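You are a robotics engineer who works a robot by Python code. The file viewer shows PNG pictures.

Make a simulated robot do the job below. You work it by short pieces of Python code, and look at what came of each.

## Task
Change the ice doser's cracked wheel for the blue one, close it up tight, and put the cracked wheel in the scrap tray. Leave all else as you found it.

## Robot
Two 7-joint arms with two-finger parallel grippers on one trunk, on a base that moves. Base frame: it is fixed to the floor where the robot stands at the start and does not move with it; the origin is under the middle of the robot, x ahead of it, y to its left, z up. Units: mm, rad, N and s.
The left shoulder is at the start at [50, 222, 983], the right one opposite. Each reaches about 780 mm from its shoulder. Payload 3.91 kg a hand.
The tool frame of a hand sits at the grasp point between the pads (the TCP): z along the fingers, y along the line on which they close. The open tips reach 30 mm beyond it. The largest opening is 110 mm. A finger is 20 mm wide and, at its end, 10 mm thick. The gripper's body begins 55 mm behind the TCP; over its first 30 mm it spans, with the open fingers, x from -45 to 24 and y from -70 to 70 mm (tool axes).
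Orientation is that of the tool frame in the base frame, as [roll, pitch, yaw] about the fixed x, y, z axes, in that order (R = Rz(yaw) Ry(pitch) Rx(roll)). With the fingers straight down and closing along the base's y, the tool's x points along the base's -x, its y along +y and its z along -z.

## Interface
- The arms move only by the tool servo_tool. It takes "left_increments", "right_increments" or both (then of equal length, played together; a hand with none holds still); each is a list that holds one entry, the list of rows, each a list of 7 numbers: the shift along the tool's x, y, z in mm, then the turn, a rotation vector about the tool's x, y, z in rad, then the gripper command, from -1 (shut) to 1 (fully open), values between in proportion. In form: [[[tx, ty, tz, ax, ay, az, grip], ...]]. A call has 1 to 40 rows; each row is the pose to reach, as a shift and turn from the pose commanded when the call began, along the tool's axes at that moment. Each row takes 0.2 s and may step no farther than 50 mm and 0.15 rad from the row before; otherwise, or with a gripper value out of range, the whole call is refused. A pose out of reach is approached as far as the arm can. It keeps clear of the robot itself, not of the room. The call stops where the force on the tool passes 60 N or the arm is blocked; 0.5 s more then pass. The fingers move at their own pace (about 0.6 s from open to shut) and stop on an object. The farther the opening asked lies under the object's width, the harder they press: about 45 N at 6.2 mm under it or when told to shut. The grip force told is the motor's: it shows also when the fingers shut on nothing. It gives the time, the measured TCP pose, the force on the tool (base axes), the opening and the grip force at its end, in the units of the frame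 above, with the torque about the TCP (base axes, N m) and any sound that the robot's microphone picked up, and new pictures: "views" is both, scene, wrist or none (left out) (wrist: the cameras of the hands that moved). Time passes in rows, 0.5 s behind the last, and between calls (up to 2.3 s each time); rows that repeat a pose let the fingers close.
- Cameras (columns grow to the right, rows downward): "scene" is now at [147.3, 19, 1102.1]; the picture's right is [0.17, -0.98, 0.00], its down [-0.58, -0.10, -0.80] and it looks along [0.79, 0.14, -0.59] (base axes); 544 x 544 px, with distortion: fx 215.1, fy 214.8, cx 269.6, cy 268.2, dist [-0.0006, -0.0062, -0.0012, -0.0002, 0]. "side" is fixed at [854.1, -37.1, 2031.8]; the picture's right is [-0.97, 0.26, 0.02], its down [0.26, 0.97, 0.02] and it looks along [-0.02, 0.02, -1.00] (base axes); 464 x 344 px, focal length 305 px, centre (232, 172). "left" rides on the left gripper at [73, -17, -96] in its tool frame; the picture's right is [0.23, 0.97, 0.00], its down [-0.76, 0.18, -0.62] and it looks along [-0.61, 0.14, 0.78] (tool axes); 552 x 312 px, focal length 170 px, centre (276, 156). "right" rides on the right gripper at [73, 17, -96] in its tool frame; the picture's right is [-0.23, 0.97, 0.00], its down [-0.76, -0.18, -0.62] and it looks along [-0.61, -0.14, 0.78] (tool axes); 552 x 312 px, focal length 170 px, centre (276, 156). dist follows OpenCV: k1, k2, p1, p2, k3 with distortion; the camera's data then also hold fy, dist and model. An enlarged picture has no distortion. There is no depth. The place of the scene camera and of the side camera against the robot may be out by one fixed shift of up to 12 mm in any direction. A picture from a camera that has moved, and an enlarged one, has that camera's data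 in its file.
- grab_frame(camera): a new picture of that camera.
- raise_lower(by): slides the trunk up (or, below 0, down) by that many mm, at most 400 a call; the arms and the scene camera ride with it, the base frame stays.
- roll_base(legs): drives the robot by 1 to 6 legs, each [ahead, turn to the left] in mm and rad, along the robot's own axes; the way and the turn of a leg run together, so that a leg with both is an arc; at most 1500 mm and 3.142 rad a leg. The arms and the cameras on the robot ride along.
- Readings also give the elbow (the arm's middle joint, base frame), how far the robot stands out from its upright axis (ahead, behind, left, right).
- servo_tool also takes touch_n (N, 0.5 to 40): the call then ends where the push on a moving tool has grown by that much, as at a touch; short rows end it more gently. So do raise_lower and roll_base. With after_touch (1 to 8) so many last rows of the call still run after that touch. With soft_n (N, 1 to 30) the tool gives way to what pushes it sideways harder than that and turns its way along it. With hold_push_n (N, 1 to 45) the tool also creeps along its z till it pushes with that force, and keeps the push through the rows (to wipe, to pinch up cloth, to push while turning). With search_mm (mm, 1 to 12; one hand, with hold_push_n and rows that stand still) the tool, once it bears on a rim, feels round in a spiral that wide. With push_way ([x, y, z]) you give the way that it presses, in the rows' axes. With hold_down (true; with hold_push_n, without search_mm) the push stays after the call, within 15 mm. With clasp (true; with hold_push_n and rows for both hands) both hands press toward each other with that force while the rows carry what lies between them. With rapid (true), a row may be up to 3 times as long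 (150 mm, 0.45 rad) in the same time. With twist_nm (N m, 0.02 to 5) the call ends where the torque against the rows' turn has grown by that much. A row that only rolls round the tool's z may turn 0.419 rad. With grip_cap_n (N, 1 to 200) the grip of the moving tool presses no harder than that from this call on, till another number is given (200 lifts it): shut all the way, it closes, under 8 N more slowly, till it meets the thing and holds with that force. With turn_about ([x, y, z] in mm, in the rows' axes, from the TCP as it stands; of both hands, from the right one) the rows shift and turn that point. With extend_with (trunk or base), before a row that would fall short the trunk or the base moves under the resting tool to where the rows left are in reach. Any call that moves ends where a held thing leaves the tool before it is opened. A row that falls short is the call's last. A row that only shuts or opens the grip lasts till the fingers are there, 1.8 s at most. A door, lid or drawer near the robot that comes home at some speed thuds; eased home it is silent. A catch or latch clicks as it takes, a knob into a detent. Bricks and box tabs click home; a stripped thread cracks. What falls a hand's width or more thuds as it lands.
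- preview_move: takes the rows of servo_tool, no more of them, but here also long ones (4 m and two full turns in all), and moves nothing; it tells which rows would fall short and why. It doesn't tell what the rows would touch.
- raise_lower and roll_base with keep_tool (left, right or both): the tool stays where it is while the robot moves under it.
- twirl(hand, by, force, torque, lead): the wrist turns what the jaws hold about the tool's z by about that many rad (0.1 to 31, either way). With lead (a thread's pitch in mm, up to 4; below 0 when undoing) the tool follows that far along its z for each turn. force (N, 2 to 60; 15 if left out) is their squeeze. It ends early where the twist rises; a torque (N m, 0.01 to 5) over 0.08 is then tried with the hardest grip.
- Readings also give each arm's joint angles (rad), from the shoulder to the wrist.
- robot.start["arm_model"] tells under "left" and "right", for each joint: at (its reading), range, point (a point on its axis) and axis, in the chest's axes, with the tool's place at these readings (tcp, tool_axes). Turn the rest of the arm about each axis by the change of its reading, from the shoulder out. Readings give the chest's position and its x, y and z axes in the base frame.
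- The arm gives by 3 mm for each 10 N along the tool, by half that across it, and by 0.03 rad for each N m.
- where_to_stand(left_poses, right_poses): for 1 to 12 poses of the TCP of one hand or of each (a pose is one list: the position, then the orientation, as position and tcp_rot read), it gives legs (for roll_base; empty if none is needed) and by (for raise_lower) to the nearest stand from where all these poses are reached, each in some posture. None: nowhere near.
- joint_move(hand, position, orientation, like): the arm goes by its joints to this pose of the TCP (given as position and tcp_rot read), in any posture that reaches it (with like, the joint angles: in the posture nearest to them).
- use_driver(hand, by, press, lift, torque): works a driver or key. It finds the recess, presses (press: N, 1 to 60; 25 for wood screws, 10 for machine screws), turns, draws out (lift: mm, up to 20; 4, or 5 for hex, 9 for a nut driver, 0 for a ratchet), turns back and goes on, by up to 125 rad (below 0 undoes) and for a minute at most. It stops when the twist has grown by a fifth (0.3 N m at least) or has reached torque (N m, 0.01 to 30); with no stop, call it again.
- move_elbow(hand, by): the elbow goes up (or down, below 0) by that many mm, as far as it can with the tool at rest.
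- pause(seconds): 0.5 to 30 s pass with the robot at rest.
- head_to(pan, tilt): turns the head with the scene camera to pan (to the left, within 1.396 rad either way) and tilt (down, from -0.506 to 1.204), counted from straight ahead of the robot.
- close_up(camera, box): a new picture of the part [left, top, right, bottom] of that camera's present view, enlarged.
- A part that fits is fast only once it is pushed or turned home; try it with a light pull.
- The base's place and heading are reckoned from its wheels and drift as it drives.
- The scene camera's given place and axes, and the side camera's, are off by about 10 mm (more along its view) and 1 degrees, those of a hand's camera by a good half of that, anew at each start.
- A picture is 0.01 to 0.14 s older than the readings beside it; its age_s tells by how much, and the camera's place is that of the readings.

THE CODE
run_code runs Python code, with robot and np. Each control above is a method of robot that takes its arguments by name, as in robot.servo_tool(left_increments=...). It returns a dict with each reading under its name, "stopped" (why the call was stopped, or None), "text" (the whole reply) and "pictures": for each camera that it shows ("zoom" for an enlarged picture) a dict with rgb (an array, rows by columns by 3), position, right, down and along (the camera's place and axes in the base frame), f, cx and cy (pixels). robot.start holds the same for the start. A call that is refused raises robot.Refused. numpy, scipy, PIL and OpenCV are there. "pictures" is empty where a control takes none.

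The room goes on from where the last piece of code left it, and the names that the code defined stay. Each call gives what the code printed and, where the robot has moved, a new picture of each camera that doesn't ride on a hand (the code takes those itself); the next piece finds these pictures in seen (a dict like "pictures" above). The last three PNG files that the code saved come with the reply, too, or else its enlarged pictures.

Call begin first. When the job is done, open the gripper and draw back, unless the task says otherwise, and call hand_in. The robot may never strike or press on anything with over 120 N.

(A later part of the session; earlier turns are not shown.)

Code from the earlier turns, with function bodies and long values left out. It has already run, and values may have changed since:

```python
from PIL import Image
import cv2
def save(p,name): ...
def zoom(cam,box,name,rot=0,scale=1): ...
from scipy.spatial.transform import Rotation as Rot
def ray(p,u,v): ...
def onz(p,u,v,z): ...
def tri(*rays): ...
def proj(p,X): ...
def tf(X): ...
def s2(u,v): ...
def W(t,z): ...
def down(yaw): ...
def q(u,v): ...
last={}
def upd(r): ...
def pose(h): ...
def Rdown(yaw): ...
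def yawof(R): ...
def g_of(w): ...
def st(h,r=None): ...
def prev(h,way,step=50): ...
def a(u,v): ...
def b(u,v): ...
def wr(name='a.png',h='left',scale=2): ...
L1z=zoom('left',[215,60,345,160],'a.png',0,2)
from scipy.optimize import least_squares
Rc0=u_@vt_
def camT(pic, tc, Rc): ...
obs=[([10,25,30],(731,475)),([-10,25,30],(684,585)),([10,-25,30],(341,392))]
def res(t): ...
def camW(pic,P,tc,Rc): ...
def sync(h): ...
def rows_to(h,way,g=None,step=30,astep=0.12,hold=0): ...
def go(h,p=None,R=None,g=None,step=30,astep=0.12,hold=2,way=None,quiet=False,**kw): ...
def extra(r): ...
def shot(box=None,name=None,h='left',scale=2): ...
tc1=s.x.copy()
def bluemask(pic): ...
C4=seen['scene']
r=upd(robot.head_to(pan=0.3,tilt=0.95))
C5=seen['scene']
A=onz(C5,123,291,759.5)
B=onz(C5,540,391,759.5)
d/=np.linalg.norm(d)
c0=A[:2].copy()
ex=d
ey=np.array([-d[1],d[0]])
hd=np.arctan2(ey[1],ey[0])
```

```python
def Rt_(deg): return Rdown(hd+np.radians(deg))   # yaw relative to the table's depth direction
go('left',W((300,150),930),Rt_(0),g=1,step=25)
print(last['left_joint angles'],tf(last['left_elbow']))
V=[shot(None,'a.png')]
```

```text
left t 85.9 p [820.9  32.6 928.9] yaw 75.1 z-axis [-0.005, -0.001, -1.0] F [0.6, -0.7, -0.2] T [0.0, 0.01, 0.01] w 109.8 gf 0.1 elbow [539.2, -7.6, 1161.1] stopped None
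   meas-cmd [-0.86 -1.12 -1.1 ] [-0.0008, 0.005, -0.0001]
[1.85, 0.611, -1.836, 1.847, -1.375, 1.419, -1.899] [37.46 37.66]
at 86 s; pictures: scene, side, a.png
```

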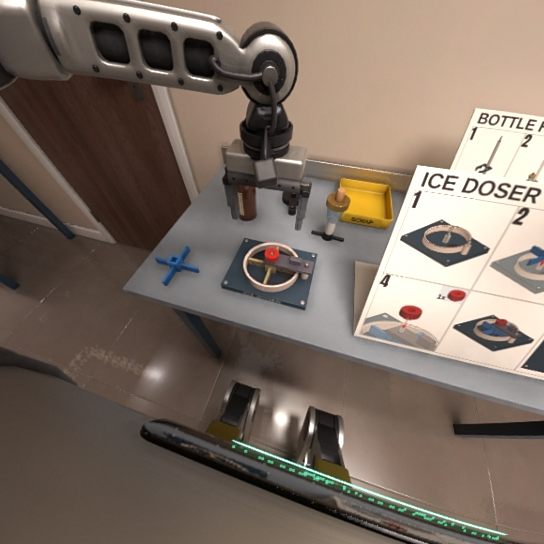

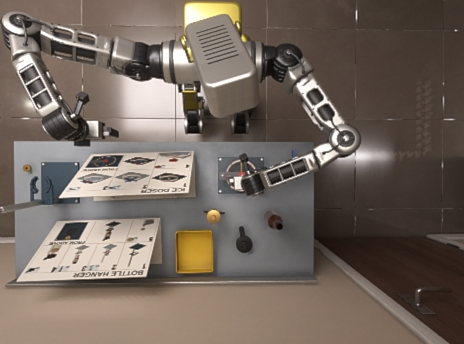

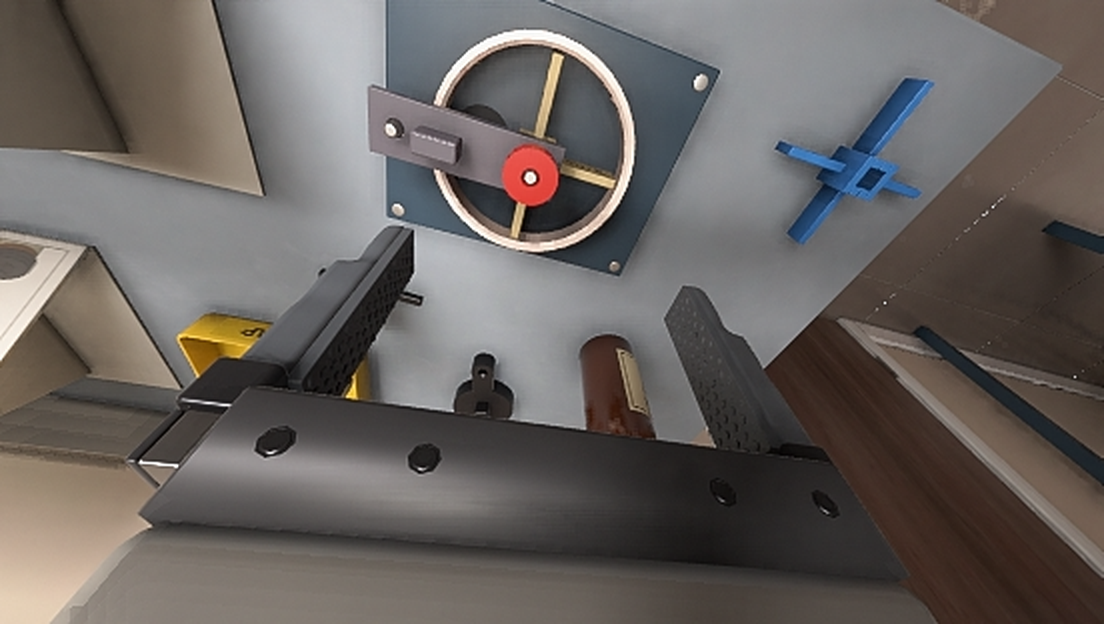

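```python
V=[]
BOX=[116,0,436,181]
for deg,back,z in ((0,15,915),(-25,10,930),(-50,20,915),(-10,-5,945),(25,20,905),(60,10,925),(90,20,915),(120,10,930),(150,20,915),(180,10,925),(135,25,900),(90,0,950),(45,30,900),(0,30,900)):
    a_=np.radians(deg); t=np.array([311,128])-back*np.array([-np.sin(a_),np.cos(a_)])
    r=go('left',W(t,z),Rt_(deg),step=20,astep=0.14,hold=3,quiet=True)
    if r['stopped']: print(r['text']);break
    v=shot(BOX); v['j']=last['left_joint angles']; V.append(v)
    print(deg,v['P'][0]-v['cmd'][0],np.round(Rot.from_matrix(v['P'][1]@v['cmd'][1].T).as_rotvec(),4).tolist(),v['P'][1].T@(v['position']-v['P'][0]))
M=np.vstack([np.hstack([V[i+j]['rgb'] for j in range(3)]) for i in range(0,12,3)]);Image.fromarray(M).save('a.png')
```

```text
0 [ 0.39 -2.14 -1.4 ] [-0.0008, 0.005, -0.0001] [ 69.56 -13.4  -96.72]
-25 [-0.65 -1.26 -0.8 ] [-0.0005, 0.0025, -0.0008] [ 71.39 -15.7  -94.98]
-50 [-0.05 -1.34 -0.7 ] [0.0019, -0.0002, -0.0034] [ 72.03 -13.82 -96.89]
-10 [-0.76  0.12  0.6 ] [-0.0011, 0.0023, 0.0014] [ 71.74 -15.67 -95.48]
25 [ 0.22 -1.45 -0.8 ] [-0.003, 0.0052, -0.0014] [ 69.16 -16.06 -95.45]
60 [-0.25 -1.29 -0.1 ] [0.0024, 0.0033, 0.0017] [ 68.64 -16.68 -95.49]
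90 [ 1.11 -0.61 -0.5 ] [-0.0008, 0.0033, 0.0001] [ 70.48 -18.18 -95.44]
120 [ 0.59 -1.65 -0.1 ] [-0.0014, 0.0027, 0.0025] [ 71.36 -20.05 -95.23]
150 [ 0.54 -0.42 -0.2 ] [0.0004, 0.0032, 0.0009] [ 72.71 -18.65 -94.8 ]
180 [-2.32 -2.1   0.8 ] [-0.0001, -0.0004, 0.0003] [ 76.37 -18.63 -95.91]
135 [-0.77 -1.   -1.1 ] [-0.0025, 0.0032, -0.0033] [ 72.22 -18.57 -96.  ]
90 [-0.66 -1.94 -0.1 ] [0.0054, -0.0014, 0.0001] [ 71.89 -20.08 -92.49]
45 [-1.83 -0.9  -0.3 ] [-0.0012, 0.0, -0.0025] [ 71.29 -17.83 -95.04]
0 [-0.97 -0.34 -0.1 ] [-0.0021, -0.0042, -0.0021] [ 72.5  -15.34 -94.86]
at 109 s; pictures: scene, side, a.png
```

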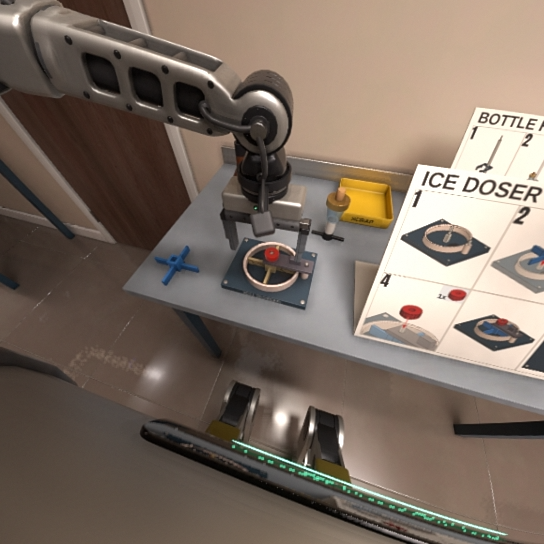

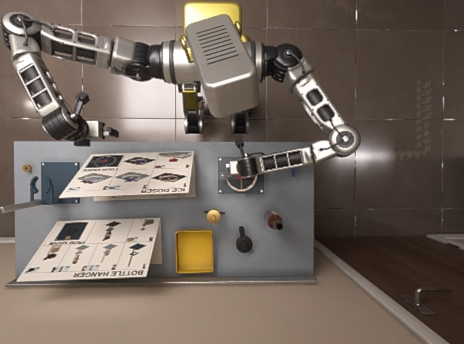

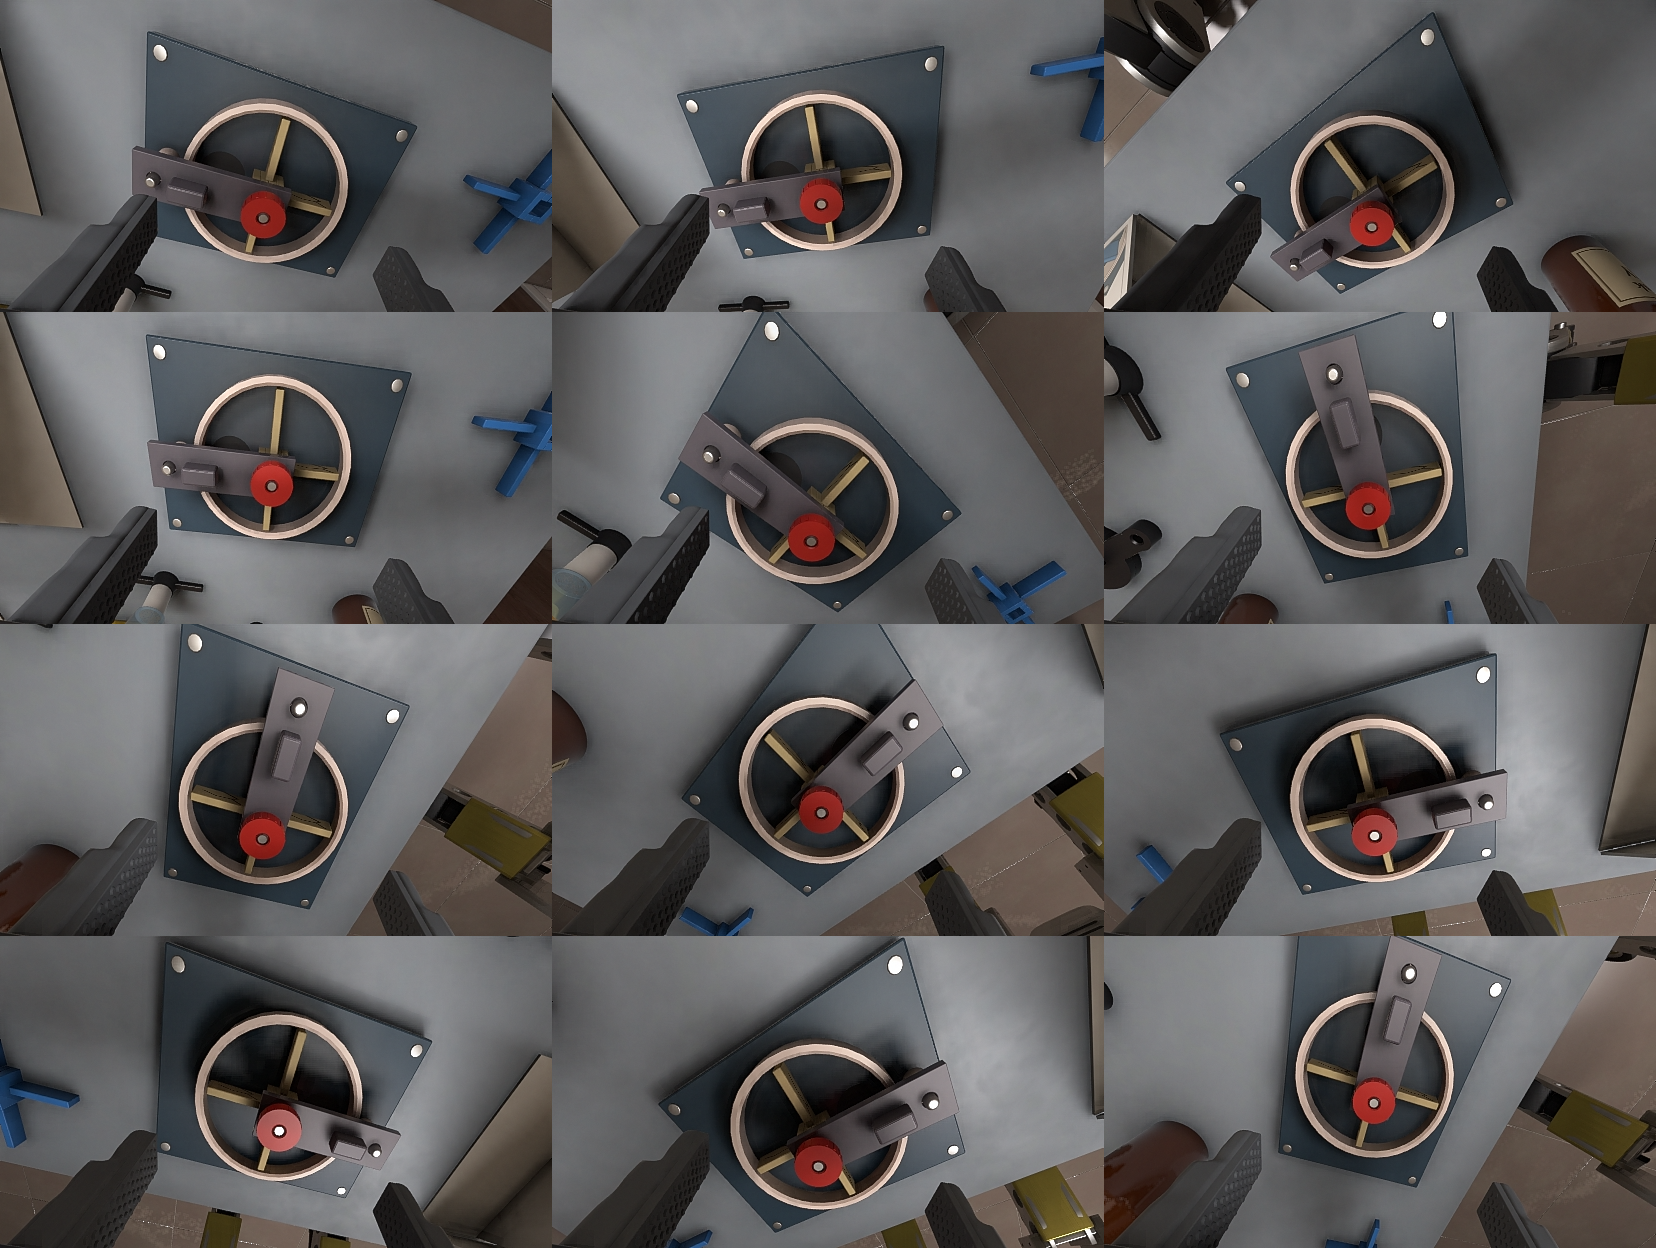

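```python
names=['FR','FL','BL','BR','stud','pin']
ann=[[(160,52),(402,135),(330,271),None,(263,218),(150,182)],
[(140,106),(379,64),(370,230),(196,252),(269,203),(170,212)],
[(136,187),(323,37),(397,202),(236,286),(267,227),(190,267)],
[(159,40),(397,73),(349,228),(177,211),(271,174),(167,158)],
[(219,19),(396,203),(285,293),(122,187),(259,229),(157,145)],
[None,(355,239),(225,265),(138,68),(264,197),(229,62)],
[(392,92),(305,279),(173,249),(195,18),(262,215),(300,85)],
[(405,148),(255,264),(143,175),None,(269,189),(361,99)],
[(382,229),(203,264),(132,121),(379,51),(270,212),(385,181)],
[(341,255),(165,211),(177,28),(416,115),(279,195),(377,217)],
[(401,214),(226,286),(122,173),(343,29),(266,231),(381,168)],
[(391,54),(308,244),(183,211),None,(270,167),(306,38)]]
def blob(img,uv,rad=12,kind='rivet'):
    u,v=int(round(uv[0])),int(round(uv[1]))
    if u-rad<0 or v-rad<0 or u+rad>=img.shape[1] or v+rad>=img.shape[0]: return None
    w=img[v-rad:v+rad+1,u-rad:u+rad+1].astype(float)
    w=cv2.resize(w,None,fx=4,fy=4,interpolation=cv2.INTER_CUBIC)
    ch=w[...,0] if kind=='rivet' else w[...,1]
    c=ch.shape[0]//2
    hi=np.median(ch[c-6:c+7,c-6:c+7]); lo=np.percentile(ch,30)
    m=(ch>lo+(hi-lo)*(0.45 if kind=='rivet' else 0.65)).astype(np.uint8)
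    m=cv2.morphologyEx(m,cv2.MORPH_OPEN,np.ones((5,5),np.uint8))
    n,lab=cv2.connectedComponents(m)
    if lab[c,c]==0: return None
    yy,xx=np.nonzero(lab==lab[c,c])
    if xx.min()==0 or yy.min()==0 or xx.max()==m.shape[1]-1 or yy.max()==m.shape[0]-1: return None
    return np.array([u-rad+(xx.mean()+.5)/4,v-rad+(yy.mean()+.5)/4])   # pixel-edge coords
OB=[]
for i,an in enumerate(ann):
    for k,uv in enumerate(an):
        if uv is None: continue
        b_=blob(V[i]['rgb'],uv,12 if k<4 else 9,'rivet' if k<4 else 'pin')
        if b_ is None or np.linalg.norm(b_-uv)>3: print('skip',i,k,b_); continue
        OB.append((i,k,b_))
X0=np.array([tri(*[ray(camW(V[i],V[i]['cmd'],tc1,Rc0),*uv) for i,kk,uv in OB if kk==k])[0] for k in range(6)]);print(X0)
NV=12
def unpack(x):
    return x[:3],Rc0@Rot.from_rotvec(x[3:6]).as_matrix(),x[6:24].reshape(6,3),x[24:24+6*NV].reshape(NV,6)
def resid(x,key):
    tc,Rc,X,D=unpack(x);out=[]
    cs=[camW(V[i],(V[i][key][0]+D[i,:3],Rot.from_rotvec(D[i,3:]).as_matrix()@V[i][key][1]),tc,Rc) for i in range(NV)]
    for i,k,uv in OB: out+=list((proj(cs[i],X[k])-uv)/(0.25 if k<4 else 0.5))
    out+=list((D[:,:3]/0.6).ravel())+list((D[:,3:]/0.002).ravel())
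    out+=[(tc[2]-tc1[2])/0.5]
    return np.array(out)
for key in ('P','cmd'):
    sol=least_squares(resid,np.concatenate([tc1,np.zeros(3),X0.ravel(),np.zeros(6*NV)]),args=(key,),x_scale=np.concatenate([[1]*3,[.005]*3,[1]*18,([1]*3+[.005]*3)*NV]),loss='soft_l1')
    tc,Rc,X,D=unpack(sol.x);print(key,sol.cost,tc,np.degrees(sol.x[3:6]));print(X);print(np.array([tf(x) for x in X]));print(D[:,:3].std(0),D[:,3:].std(0)*1000,np.abs(sol.fun[:2*len(OB)]).mean())
print(D*[1,1,1,1000,1000,1000])
```

```text
skip 2 5 None
skip 10 1 [225.49 289.55]
[[891.37 -74.64 777.73]
 [730.93 -21.82 777.12]
 [771.37 101.58 777.31]
 [932.    48.53 777.87]
 [831.16  13.44 829.94]
 [902.15 -10.1  821.55]]
P 12.386908354355711 [ 76.89 -23.38 -87.53] [-0.11  2.39 -2.6 ]
[[898.8  -75.56 767.62]
 [728.52 -30.72 767.57]
 [762.77 100.22 767.5 ]
 [933.19  55.23 767.67]
 [830.74  12.4  821.91]
 [906.16  -7.72 812.98]]
[[402.46  64.11]
 [226.38  63.82]
 [225.94 199.16]
 [402.21 199.34]
 [314.14 131.69]
 [392.2  131.56]]
[0.55 0.5  0.38] [0.58 0.43 0.72] 0.13350602776392764
cmd 10.878288840524199 [ 75.34 -19.67 -87.53] [-0.12  1.08 -0.9 ]
[[894.28 -74.62 774.62]
 [730.27 -24.82 774.08]
 [768.38 101.32 774.13]
 [932.51  51.35 774.67]
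 [831.18  13.43 827.31]
 [903.79  -8.89 818.78]]
[[397.85  63.85]
 [226.56  69.97]
 [231.09 201.67]
 [402.53 195.42]
 [314.3  132.8 ]
 [390.21 129.83]]
[0.26 0.23 0.38] [0.73 0.52 1.39] 0.17599415528069473
[[-0.15  0.11 -0.12  0.01  0.3   0.57]
 [ 0.47 -0.23 -0.43 -0.09 -0.23 -0.77]
 [-0.15  0.26  0.46  0.42 -0.32 -2.65]
 [-0.18  0.01  0.63 -0.39  0.26  0.49]
 [ 0.04 -0.01  0.1  -0.56  0.82 -1.12]
 [-0.1   0.46 -0.17  1.13 -0.49  0.73]
 [ 0.49  0.01 -0.3  -0.08 -0.23  1.21]
 [ 0.18 -0.43  0.11 -1.48  0.13  0.8 ]
 [-0.02 -0.25  0.45 -0.33  0.63  0.3 ]
 [-0.41  0.21  0.34  0.42 -0.    0.5 ]
 [-0.2  -0.03 -0.45 -0.46  0.08 -3.28]
 [ 0.16 -0.09 -0.56  1.33 -1.22  0.8 ]]
at 109 s; pictures: none, as the robot has not moved
```

```python
def tiltR(deg,ax,ay): return Rt_(deg)@Rot.from_rotvec([ax,ay,0]).as_matrix()
V=V[:12]
for t,z,R in (((370,110),930,Rt_(0)),((240,110),930,Rt_(0)),((250,50),900,Rt_(0)),((360,50),900,Rt_(0)),((310,160),990,Rt_(0)),((310,110),1020,Rt_(0)),((310,100),920,tiltR(0,0.3,0)),((310,100),920,tiltR(0,-0.3,0)),((310,130),920,tiltR(0,0,0.3)),((310,90),920,tiltR(0,0,-0.25)),((311,105),890,Rt_(0))):
    r=go('left',W(t,z),R,step=20,astep=0.1,hold=3,quiet=True)
    if r['stopped']: print(r['text']);break
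    v=shot([76,0,476,226]); V.append(v)
    print(t,v['P'][0]-v['cmd'][0],np.round(Rot.from_matrix(v['P'][1]@v['cmd'][1].T).as_rotvec(),4).tolist())
tiles=[]
OB=[o for o in OB if o[0]<12]
for i in range(12,len(V)):
    c=camW(V[i],V[i]['cmd'],tc,Rc); im=V[i]['rgb'].copy()
    for k in range(6):
        uv=proj(c,X[k]); b_=blob(V[i]['rgb'],uv,10 if k<4 else 8,'rivet' if k<4 else 'pin')
        cv2.circle(im,tuple(int(round(q_)) for q_ in uv),8,(0,255,0),1)
        if b_ is not None: OB.append((i,k,b_)); cv2.circle(im,tuple(int(q_) for q_ in b_),1,(255,0,255),-1)
    tiles.append(im)
tiles+= [tiles[0]*0]*(12-len(tiles))
Image.fromarray(np.vstack([np.hstack(tiles[i:i+3]) for i in range(0,12,3)])).save('a.png')
```

```text
(370, 110) [-0.98 -2.32 -0.2 ] [-0.0021, -0.0042, -0.0011]
(240, 110) [-0.21 -2.33 -0.5 ] [-0.0021, -0.0042, -0.0011]
(250, 50) [-0.51  0.23 -1.  ] [-0.0021, -0.0042, -0.0011]
(360, 50) [-0.54 -2.09  0.  ] [-0.0011, -0.0003, 0.0009]
(310, 160) [ 0.91 -0.63 -1.4 ] [-0.0011, -0.0003, 0.0009]
(310, 110) [-1.08 -1.3  -0.6 ] [-0.0002, -0.0006, 0.0009]
(310, 100) [ 0.08  0.77 -0.2 ] [0.0035, 0.0016, -0.0021]
(310, 100) [-0.42  0.67  0.2 ] [0.0016, -0.0019, 0.0009]
(310, 130) [-0.9   0.17 -1.2 ] [0.0011, 0.0003, -0.0013]
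(310, 90) [-1.05  0.64  0.  ] [0.0005, -0.0057, -0.0015]
(311, 105) [ 0.74 -1.81 -0.1 ] [0.0038, 0.0027, -0.0031]
at 128 s; pictures: scene, side, a.png
```

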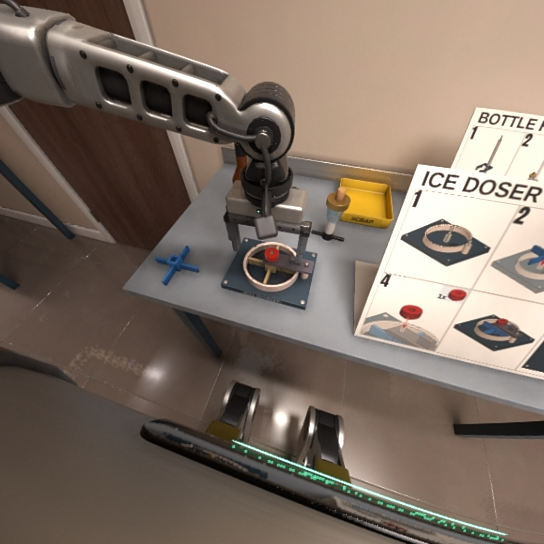

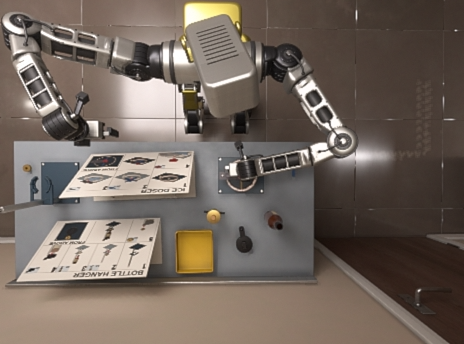

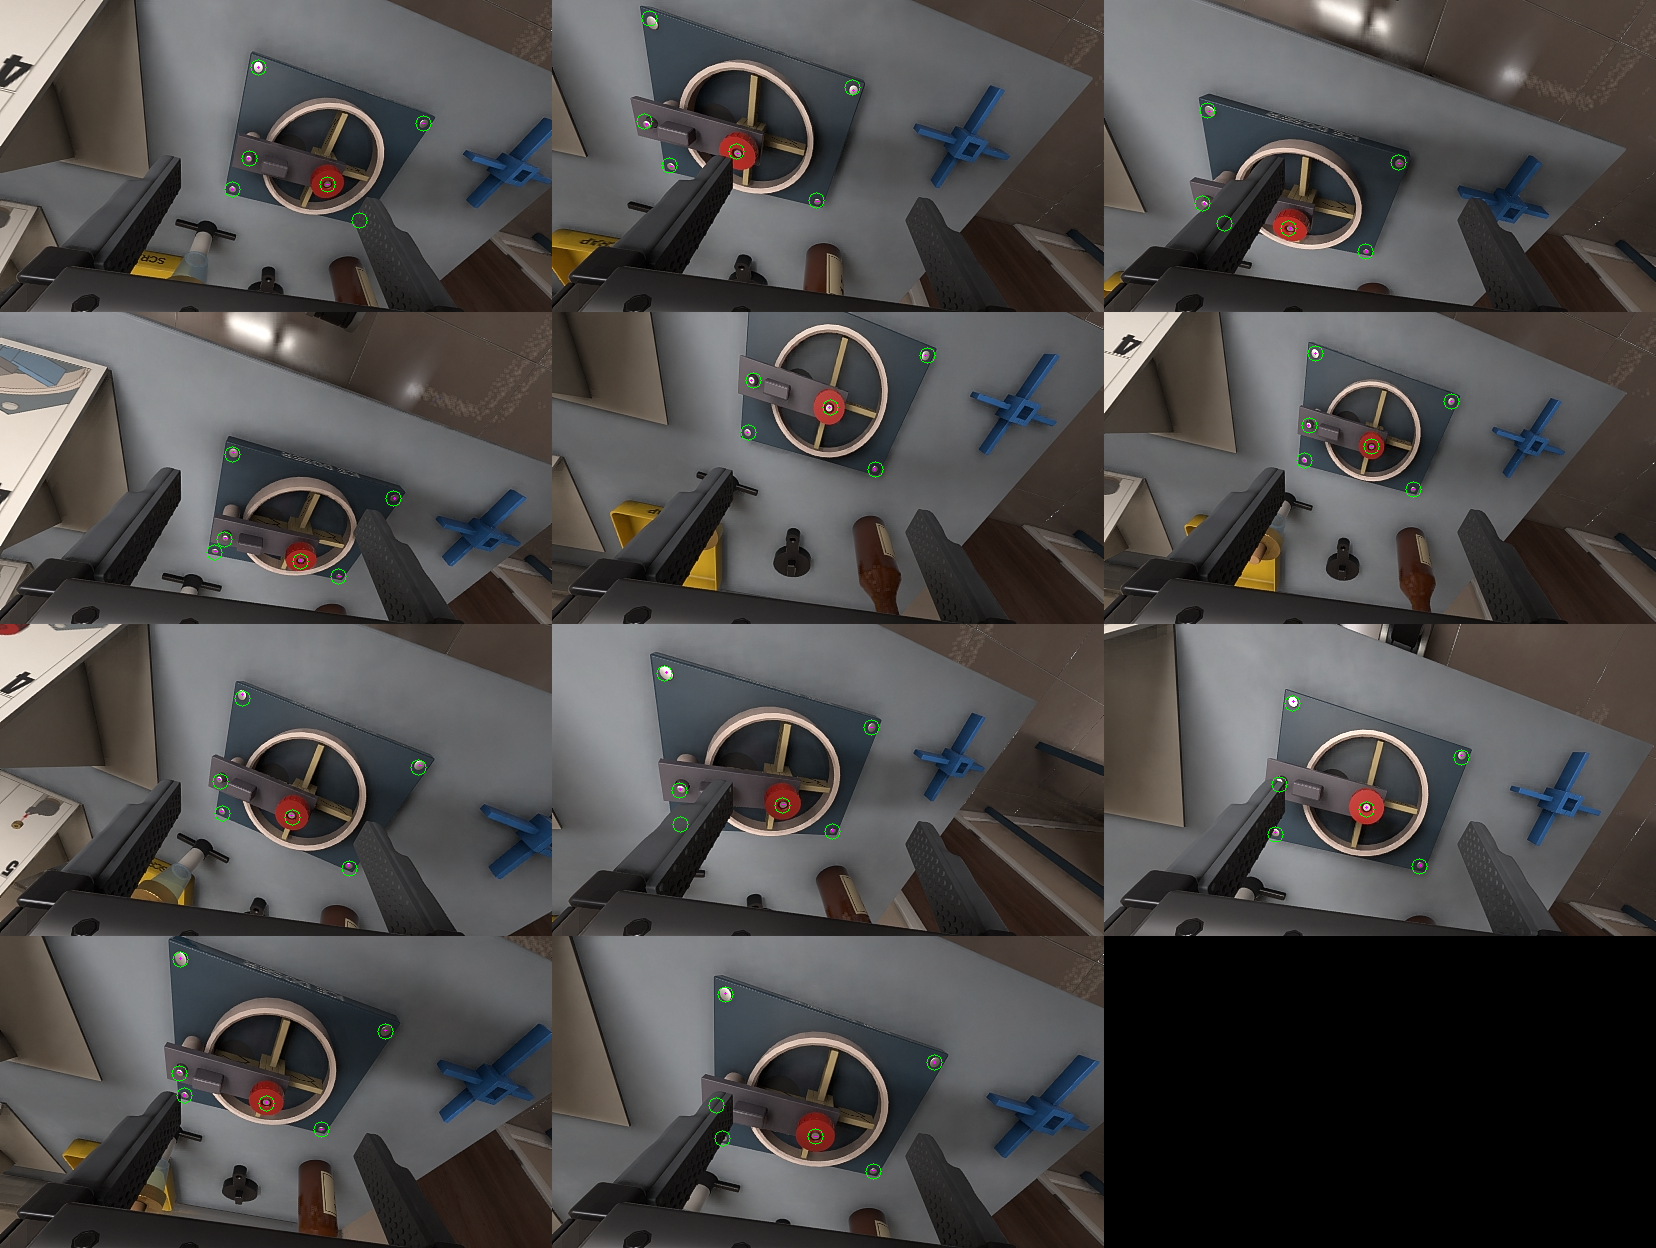

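```python
OB=[o for o in OB if (o[0],o[1]) not in ((20,5),(13,4),(22,3))]
NV=len(V)
def resid(x,key):
    tc,Rc,X,D=unpack(x);out=[]
    cs=[camW(V[i],(V[i][key][0]+D[i,:3],Rot.from_rotvec(D[i,3:]).as_matrix()@V[i][key][1]),tc,Rc) for i in range(NV)]
    for i,k,uv in OB: out+=list((proj(cs[i],X[k])-uv)/(0.2 if k<4 else 0.5))
    out+=list((D[:,:3]/0.5).ravel())+list((D[:,3:]/0.002).ravel())
    return np.array(out)
for key in ('P','cmd'):
    sol=least_squares(resid,np.concatenate([tc1,np.zeros(3),X0.ravel(),np.zeros(6*NV)]),args=(key,),x_scale=np.concatenate([[1]*3,[.005]*3,[1]*18,([1]*3+[.005]*3)*NV]),loss='soft_l1')
    tc,Rc,X,D=unpack(sol.x);print(key,sol.cost,tc,np.degrees(sol.x[3:6]));print(X);print(np.array([tf(x) for x in X]));print(D[:,:3].std(0),D[:,3:].std(0)*1000,np.abs(sol.fun[:2*len(OB)]).mean())
print(D*[1,1,1,1000,1000,1000])
c=camT(L1z,tc,Rc)
for Xt,uv in obs: print(proj(c,Xt)*2,uv)
for Xt,uv in obs:
    o,d=ray(c,uv[0]/2,uv[1]/2); print(o+d*(Xt[1]-o[1])/d[1],o+d*(30-o[2])/d[2])
```

```text
P 41.2934677292769 [ 76.19 -17.82 -90.87] [-0.1   0.32  0.01]
[[892.36 -77.43 776.34]
 [728.67 -24.06 776.16]
 [769.5  101.83 776.08]
 [933.3   48.29 776.35]
 [830.89  12.29 829.35]
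 [903.34 -11.59 820.74]]
[[396.72  60.65]
 [224.82  70.29]
 [232.04 202.44]
 [404.08 192.66]
 [314.32 131.62]
 [390.47 127.1 ]]
[0.55 0.65 0.46] [0.74 0.72 0.88] 0.18813204861773725
cmd 30.1747196797704 [ 76.21 -18.27 -90.6 ] [-0.13  0.46 -0.19]
[[893.13 -76.15 776.24]
 [728.99 -23.41 775.82]
 [769.34 102.85 775.82]
 [933.61  49.94 776.17]
 [831.15  13.42 829.25]
 [903.79 -10.2  820.67]]
[[397.14  62.09]
 [224.96  71.01]
 [231.62 203.39]
 [403.96 194.34]
 [314.28 132.78]
 [390.55 128.56]]
[0.24 0.46 0.32] [0.97 0.99 1.29] 0.20139047266995266
[[-0.36  0.12 -0.18 -0.    1.04  0.84]
 [ 0.31 -0.19 -0.46 -0.09  0.45 -0.62]
 [-0.39  0.42  0.35  0.74  0.53 -2.5 ]
 [-0.09  0.03  0.7  -0.52  0.87  0.7 ]
 [-0.12 -0.04 -0.07 -1.02  2.35 -0.86]
 [-0.19  0.45 -0.25  1.06  0.02  0.98]
 [ 0.38 -0.14 -0.4  -0.44 -0.07  1.51]
 [ 0.11 -0.37  0.11 -1.93  0.36  1.06]
 [ 0.03 -0.23  0.35 -0.57  0.74  0.65]
 [-0.49  0.28  0.31  0.64  0.2   0.86]
 [-0.14 -0.09 -0.64 -0.89  0.05 -3.04]
 [ 0.05  0.   -0.46  1.65 -1.16  1.1 ]
 [-0.02 -1.08 -0.06 -0.59 -1.26 -0.74]
 [ 0.33 -0.95  0.18 -1.22 -1.97 -1.14]
 [ 0.21  0.05 -0.29 -0.29 -0.54  0.62]
 [-0.02 -0.36 -0.05 -0.53  0.1   0.4 ]
 [-0.36 -0.27  0.1  -0.88  0.81  0.39]
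 [-0.02 -0.2   0.09 -0.66 -0.15  0.59]
 [-0.01  0.92  0.01  2.25  0.25 -0.01]
 [ 0.03  0.59  0.42  0.58 -0.08  1.65]
 [ 0.13  0.66  0.31  1.11 -0.47 -1.92]
 [ 0.4   0.47  0.12  0.65 -2.48 -1.43]
 [ 0.15 -0.1  -0.23  0.38 -0.14 -1.65]]
[725.66 472.77] (731, 475)
[677.38 588.63] (684, 585)
[349.44 393.21] (341, 392)
[11.06 25.   27.79] [ 9.84 25.81 30.  ]
[-7.77 25.   28.04] [-9.15 25.71 30.  ]
[ 18.87 -25.    13.71] [  9.92 -26.05  30.  ]
at 128 s; pictures: none, as the robot has not moved
```

```python
TC,RC,XD=tc.copy(),Rc.copy(),X.copy()
c0_t,ex_t,ey_t=c0.copy(),ex.copy(),ey.copy()
ang=np.radians(-17.85); c0=XD[4,:2].copy(); ex=np.array([np.cos(ang),np.sin(ang)]); ey=np.array([-ex[1],ex[0]]); hd=ang+np.pi/2
def t3(X): return np.array([*tf(X),X[2]])
print(np.array([t3(x) for x in XD]))
def cam(pic,key='cmd'): return camW(pic,pic[key],TC,RC)
go('left',W((30,-50),885),Rt_(0),step=20,hold=3); N1=shot([170,85,370,198],'a.png',scale=3)
go('left',W((30,20),905),Rt_(0),step=20,hold=3); N2=shot([170,30,370,143],'b.png',scale=3)
```

```text
[[ 86.45 -66.25 776.24]
 [-85.95 -66.37 775.82]
 [-86.24  66.18 775.82]
 [ 86.33  66.17 776.17]
 [  0.     0.   829.25]
 [ 76.38  -0.22 820.67]]
left t 129.3 p [842.3 -45.5 883.7] yaw 72.3 z-axis [-0.001, 0.005, -1.0] F [-0.1, 0.2, 0.4] T [-0.03, 0.0, 0.0] w 109.8 gf 0.1 elbow [566.0, 2.8, 1145.5] stopped None
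   meas-cmd [-2.08 -2.13 -1.3 ] [0.0046, 0.0012, 0.0023]
left t 130.8 p [865.   21.5 904.9] yaw 72.3 z-axis [0.001, 0.004, -1.0] F [0.2, 0.2, 0.5] T [0.01, -0.03, 0.0] w 109.8 gf 0.0 elbow [581.4, 4.5, 1147.1] stopped None
   meas-cmd [-0.84 -1.76 -0.1 ] [0.004, -0.0007, 0.0023]
at 131 s; pictures: scene, side, a.png, b.png
```

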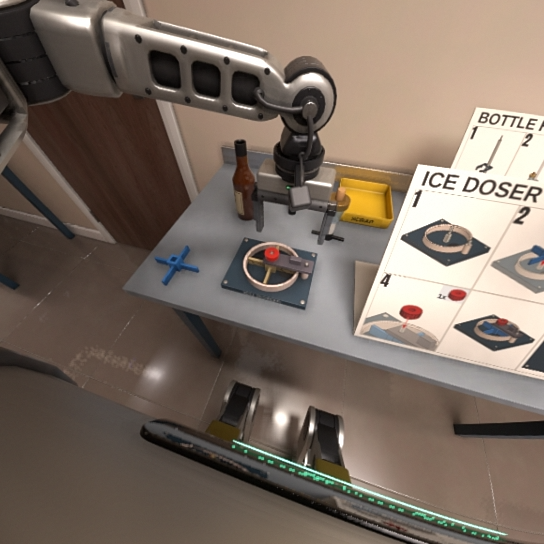

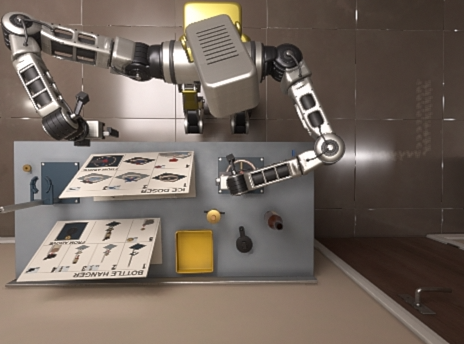

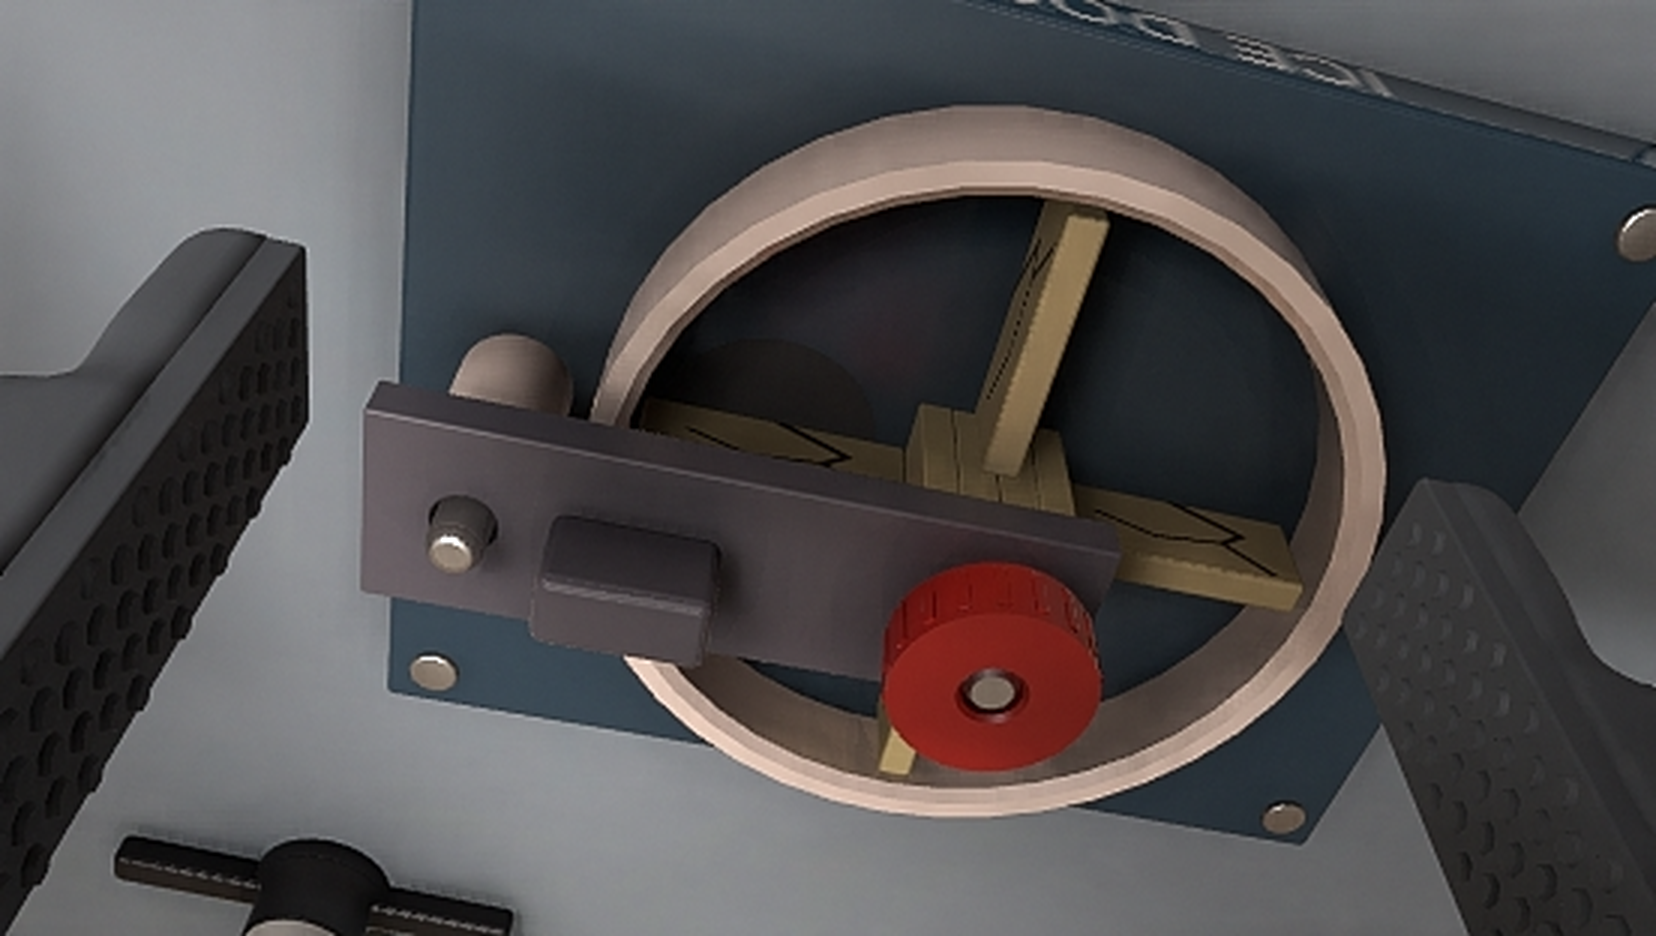

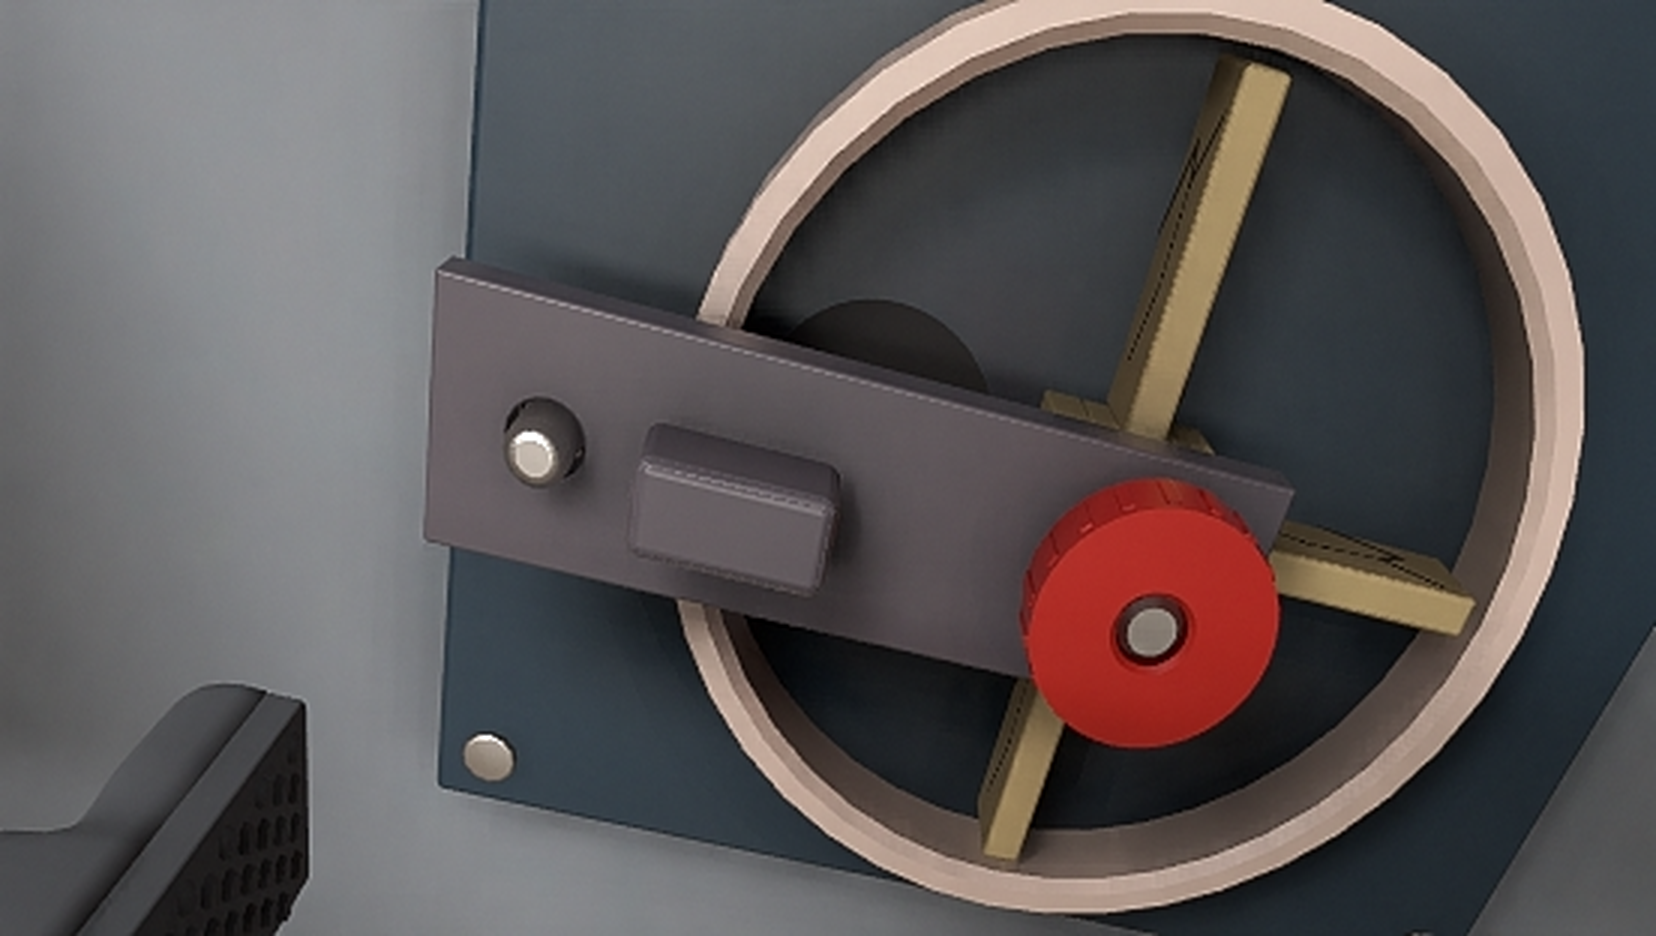

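```python
c1,c2=cam(N1),cam(N2)
for n,p1,p2 in (('stud',(993,690),(1152,631)),('pin',(450,550),(532,452)),('BR',(433,672),(489,757)),
 ('br top FR',(364,408),(437,271)),('br bot FR',(379,381),(453,257)),('br top BR',(360,589),(424,539)),('br top FL',(1120,553),(1295,490)),('br bot FL',(1112,523),(1280,471)),
 ('lug top FR',(540,578),(640,466)),('lug top FL',(710,605),(833,508)),('lug top BL',(701,664),(817,593)),('lug top BR',(530,637),(631,551)),('lug bot FR',(556,516),(655,423)),('lug bot FL',(720,543),(840,465)),
 ('pad L top front',(1303,582),(1475,602)),('pad L top back',(1291,610),(1459,636)),('pad far a',(878,771),(982,855)),('pad far b',(908,775),(1017,862)),('pad near b',(1110,215),(1292,74))):
    x,e=tri(ray(c1,p1[0]/3,p1[1]/3),ray(c2,p2[0]/3,p2[1]/3));print(n,t3(x),np.round(e,2))
for z in (829,830,831,832):
    print(z,[t3(onz(c1,u_/3,v_/3,z))[:2] for u_,v_ in ((884,692),(1101,692),(995,614),(985,770))],[t3(onz(c2,u_/3,v_/3,z))[:2] for u_,v_ in ((1027,625),(1279,622),(1160,502),(1140,748))])
for z in (813,815,817): print(z,t3(onz(c1,1010/3,562/3,z)),t3(onz(c2,1165/3,478/3,z)))
```

```text
stud [ -0.43   2.35 827.58] [0.56 0.56]
pin [ 77.28   1.59 819.39] [0.74 0.74]
BR [ 87.5   69.01 774.15] [0.82 0.82]
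br top FR [ 91.15 -13.53 811.43] [0.87 0.87]
br bot FR [ 90.88 -14.   804.95] [0.91 0.91]
br top BR [ 91.26  18.26 811.75] [0.81 0.81]
br top FL [-16.29 -13.73 811.12] [0.69 0.69]
br bot FL [-15.97 -13.85 803.88] [0.65 0.65]
lug top FR [ 63.95  -2.01 826.23] [0.79 0.79]
lug top FL [ 41.09  -2.52 826.06] [0.67 0.67]
lug top BL [ 40.73   7.55 827.02] [0.56 0.56]
lug top BR [ 63.89   7.47 827.7 ] [1.1 1.1]
lug bot FR [ 64.    -3.6  814.13] [0.88 0.88]
lug bot FL [ 40.91  -3.93 813.7 ] [0.78 0.78]
pad L top front [-57.31   0.38 788.5 ] [0.73 0.73]
pad L top back [-56.71   5.23 790.32] [0.62 0.62]
pad far a [  2.93  58.12 791.59] [0.52 0.52]
pad far b [ -3.04  58.2  791.29] [0.7 0.7]
pad near b [ -3.71 -54.06 788.21] [0.7 0.7]
829 [array([15.46,  4.96]), array([-14.31,  -2.16]), array([  4.29, -12.37]), array([-2.78, 16.7 ])] [array([14.51,  4.72]), array([-15.27,  -2.82]), array([  3.94, -12.94]), array([-4.61, 17.05])]
830 [array([15.69,  4.07]), array([-13.88,  -3.  ]), array([  4.59, -13.14]), array([-2.43, 15.72])] [array([14.71,  4.36]), array([-14.89,  -3.14]), array([  4.2, -13.2]), array([-4.3 , 16.61])]
831 [array([15.91,  3.17]), array([-13.46,  -3.85]), array([  4.89, -13.92]), array([-2.08, 14.75])] [array([14.92,  3.99]), array([-14.51,  -3.46]), array([  4.47, -13.46]), array([-3.98, 16.17])]
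832 [array([16.13,  2.28]), array([-13.03,  -4.69]), array([  5.19, -14.7 ]), array([-1.73, 13.77])] [array([15.12,  3.63]), array([-14.13,  -3.78]), array([  4.74, -13.72]), array([-3.66, 15.73])]
813 [  0.16  -9.84 813.  ] [  0.12 -11.71 813.  ]
815 [  0.75 -11.27 815.  ] [  0.65 -12.19 815.  ]
817 [  1.34 -12.7  817.  ] [  1.17 -12.68 817.  ]
at 131 s; pictures: none, as the robot has not moved
```

```python
def locate(pic,use=(0,1,2,3,4,5),name=None,verbose=True,sig_rot=0.002):
    c=cam(pic); ob=[]; im=pic['rgb'].copy()
    for k in use:
        uv=proj(c,XD[k]); dist=np.linalg.norm(XD[k]-c['position'])
        rad=int(pic['f']*(8.5 if k<4 else 6)/dist*1.15)+2
        b_=blob(pic['rgb'],uv,rad,'rivet' if k<4 else 'pin')
        if b_ is not None and np.linalg.norm(b_-uv)*dist/pic['f']<4.5: ob.append((k,b_))
    p0,R0=pic['cmd']
    def f(x):
        c=camW(pic,(p0+x[:3],Rot.from_rotvec(x[3:]).as_matrix()@R0),TC,RC)
        return np.concatenate([(proj(c,XD[k])-uv)/(0.3 if k<4 else 0.5) for k,uv in ob]+[x[:3]/np.array([3,3,1.]),x[3:]/sig_rot])
    s=least_squares(f,np.zeros(6),x_scale=[1,1,1,.002,.002,.002],loss='soft_l1')
    e=np.array([s.x[:2]@ex,s.x[:2]@ey,s.x[2]])
    pic['fit']=(p0+s.x[:3],Rot.from_rotvec(s.x[3:]).as_matrix()@R0)
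    if verbose: print('located',[names[k] for k,_ in ob],'true-cmd (doser axes)',e,'rot mrad',s.x[3:]*1000,'res',np.round(s.fun[:2*len(ob)],1),'TCP',t3(pic['fit'][0]))
    return e
go('left',W((0,0),875),Rt_(0),g=g_of(44),step=15,hold=3)
N3=shot([136,0,416,158],'a.png'); e=locate(N3)
N4=shot([96,0,456,204],'b.png'); e=locate(N4)
```

```text
left t 132.7 p [829.3  12.6 874.2] yaw 72.3 z-axis [0.001, 0.006, -1.0] F [-0.3, 0.0, 0.0] T [0.0, 0.0, -0.04] w 55.7 gf 0.0 elbow [551.3, 0.5, 1138.5] stopped None
   meas-cmd [-1.85 -0.82 -0.8 ] [0.0059, -0.0013, 0.0023]
located ['FR', 'FL', 'BR', 'stud', 'pin'] true-cmd (doser axes) [-0.79 -0.36 -0.65] rot mrad [ 0.9  -1.17  2.  ] res [ 0.2  0.1 -0.3 -0.5 -0.1  0.5  0.4  0.2 -0.2 -0.5] TCP [ -0.79  -0.36 874.35]
located ['FR', 'FL', 'BR', 'stud', 'pin'] true-cmd (doser axes) [-0.78 -0.32 -0.51] rot mrad [ 0.9  -0.74  2.03] res [ 0.2  0.3 -0.1 -0.5 -0.2  0.6  0.3 -0.1 -0.1 -0.5] TCP [ -0.78  -0.32 874.49]
at 133 s; pictures: scene, side, a.png, b.png
```

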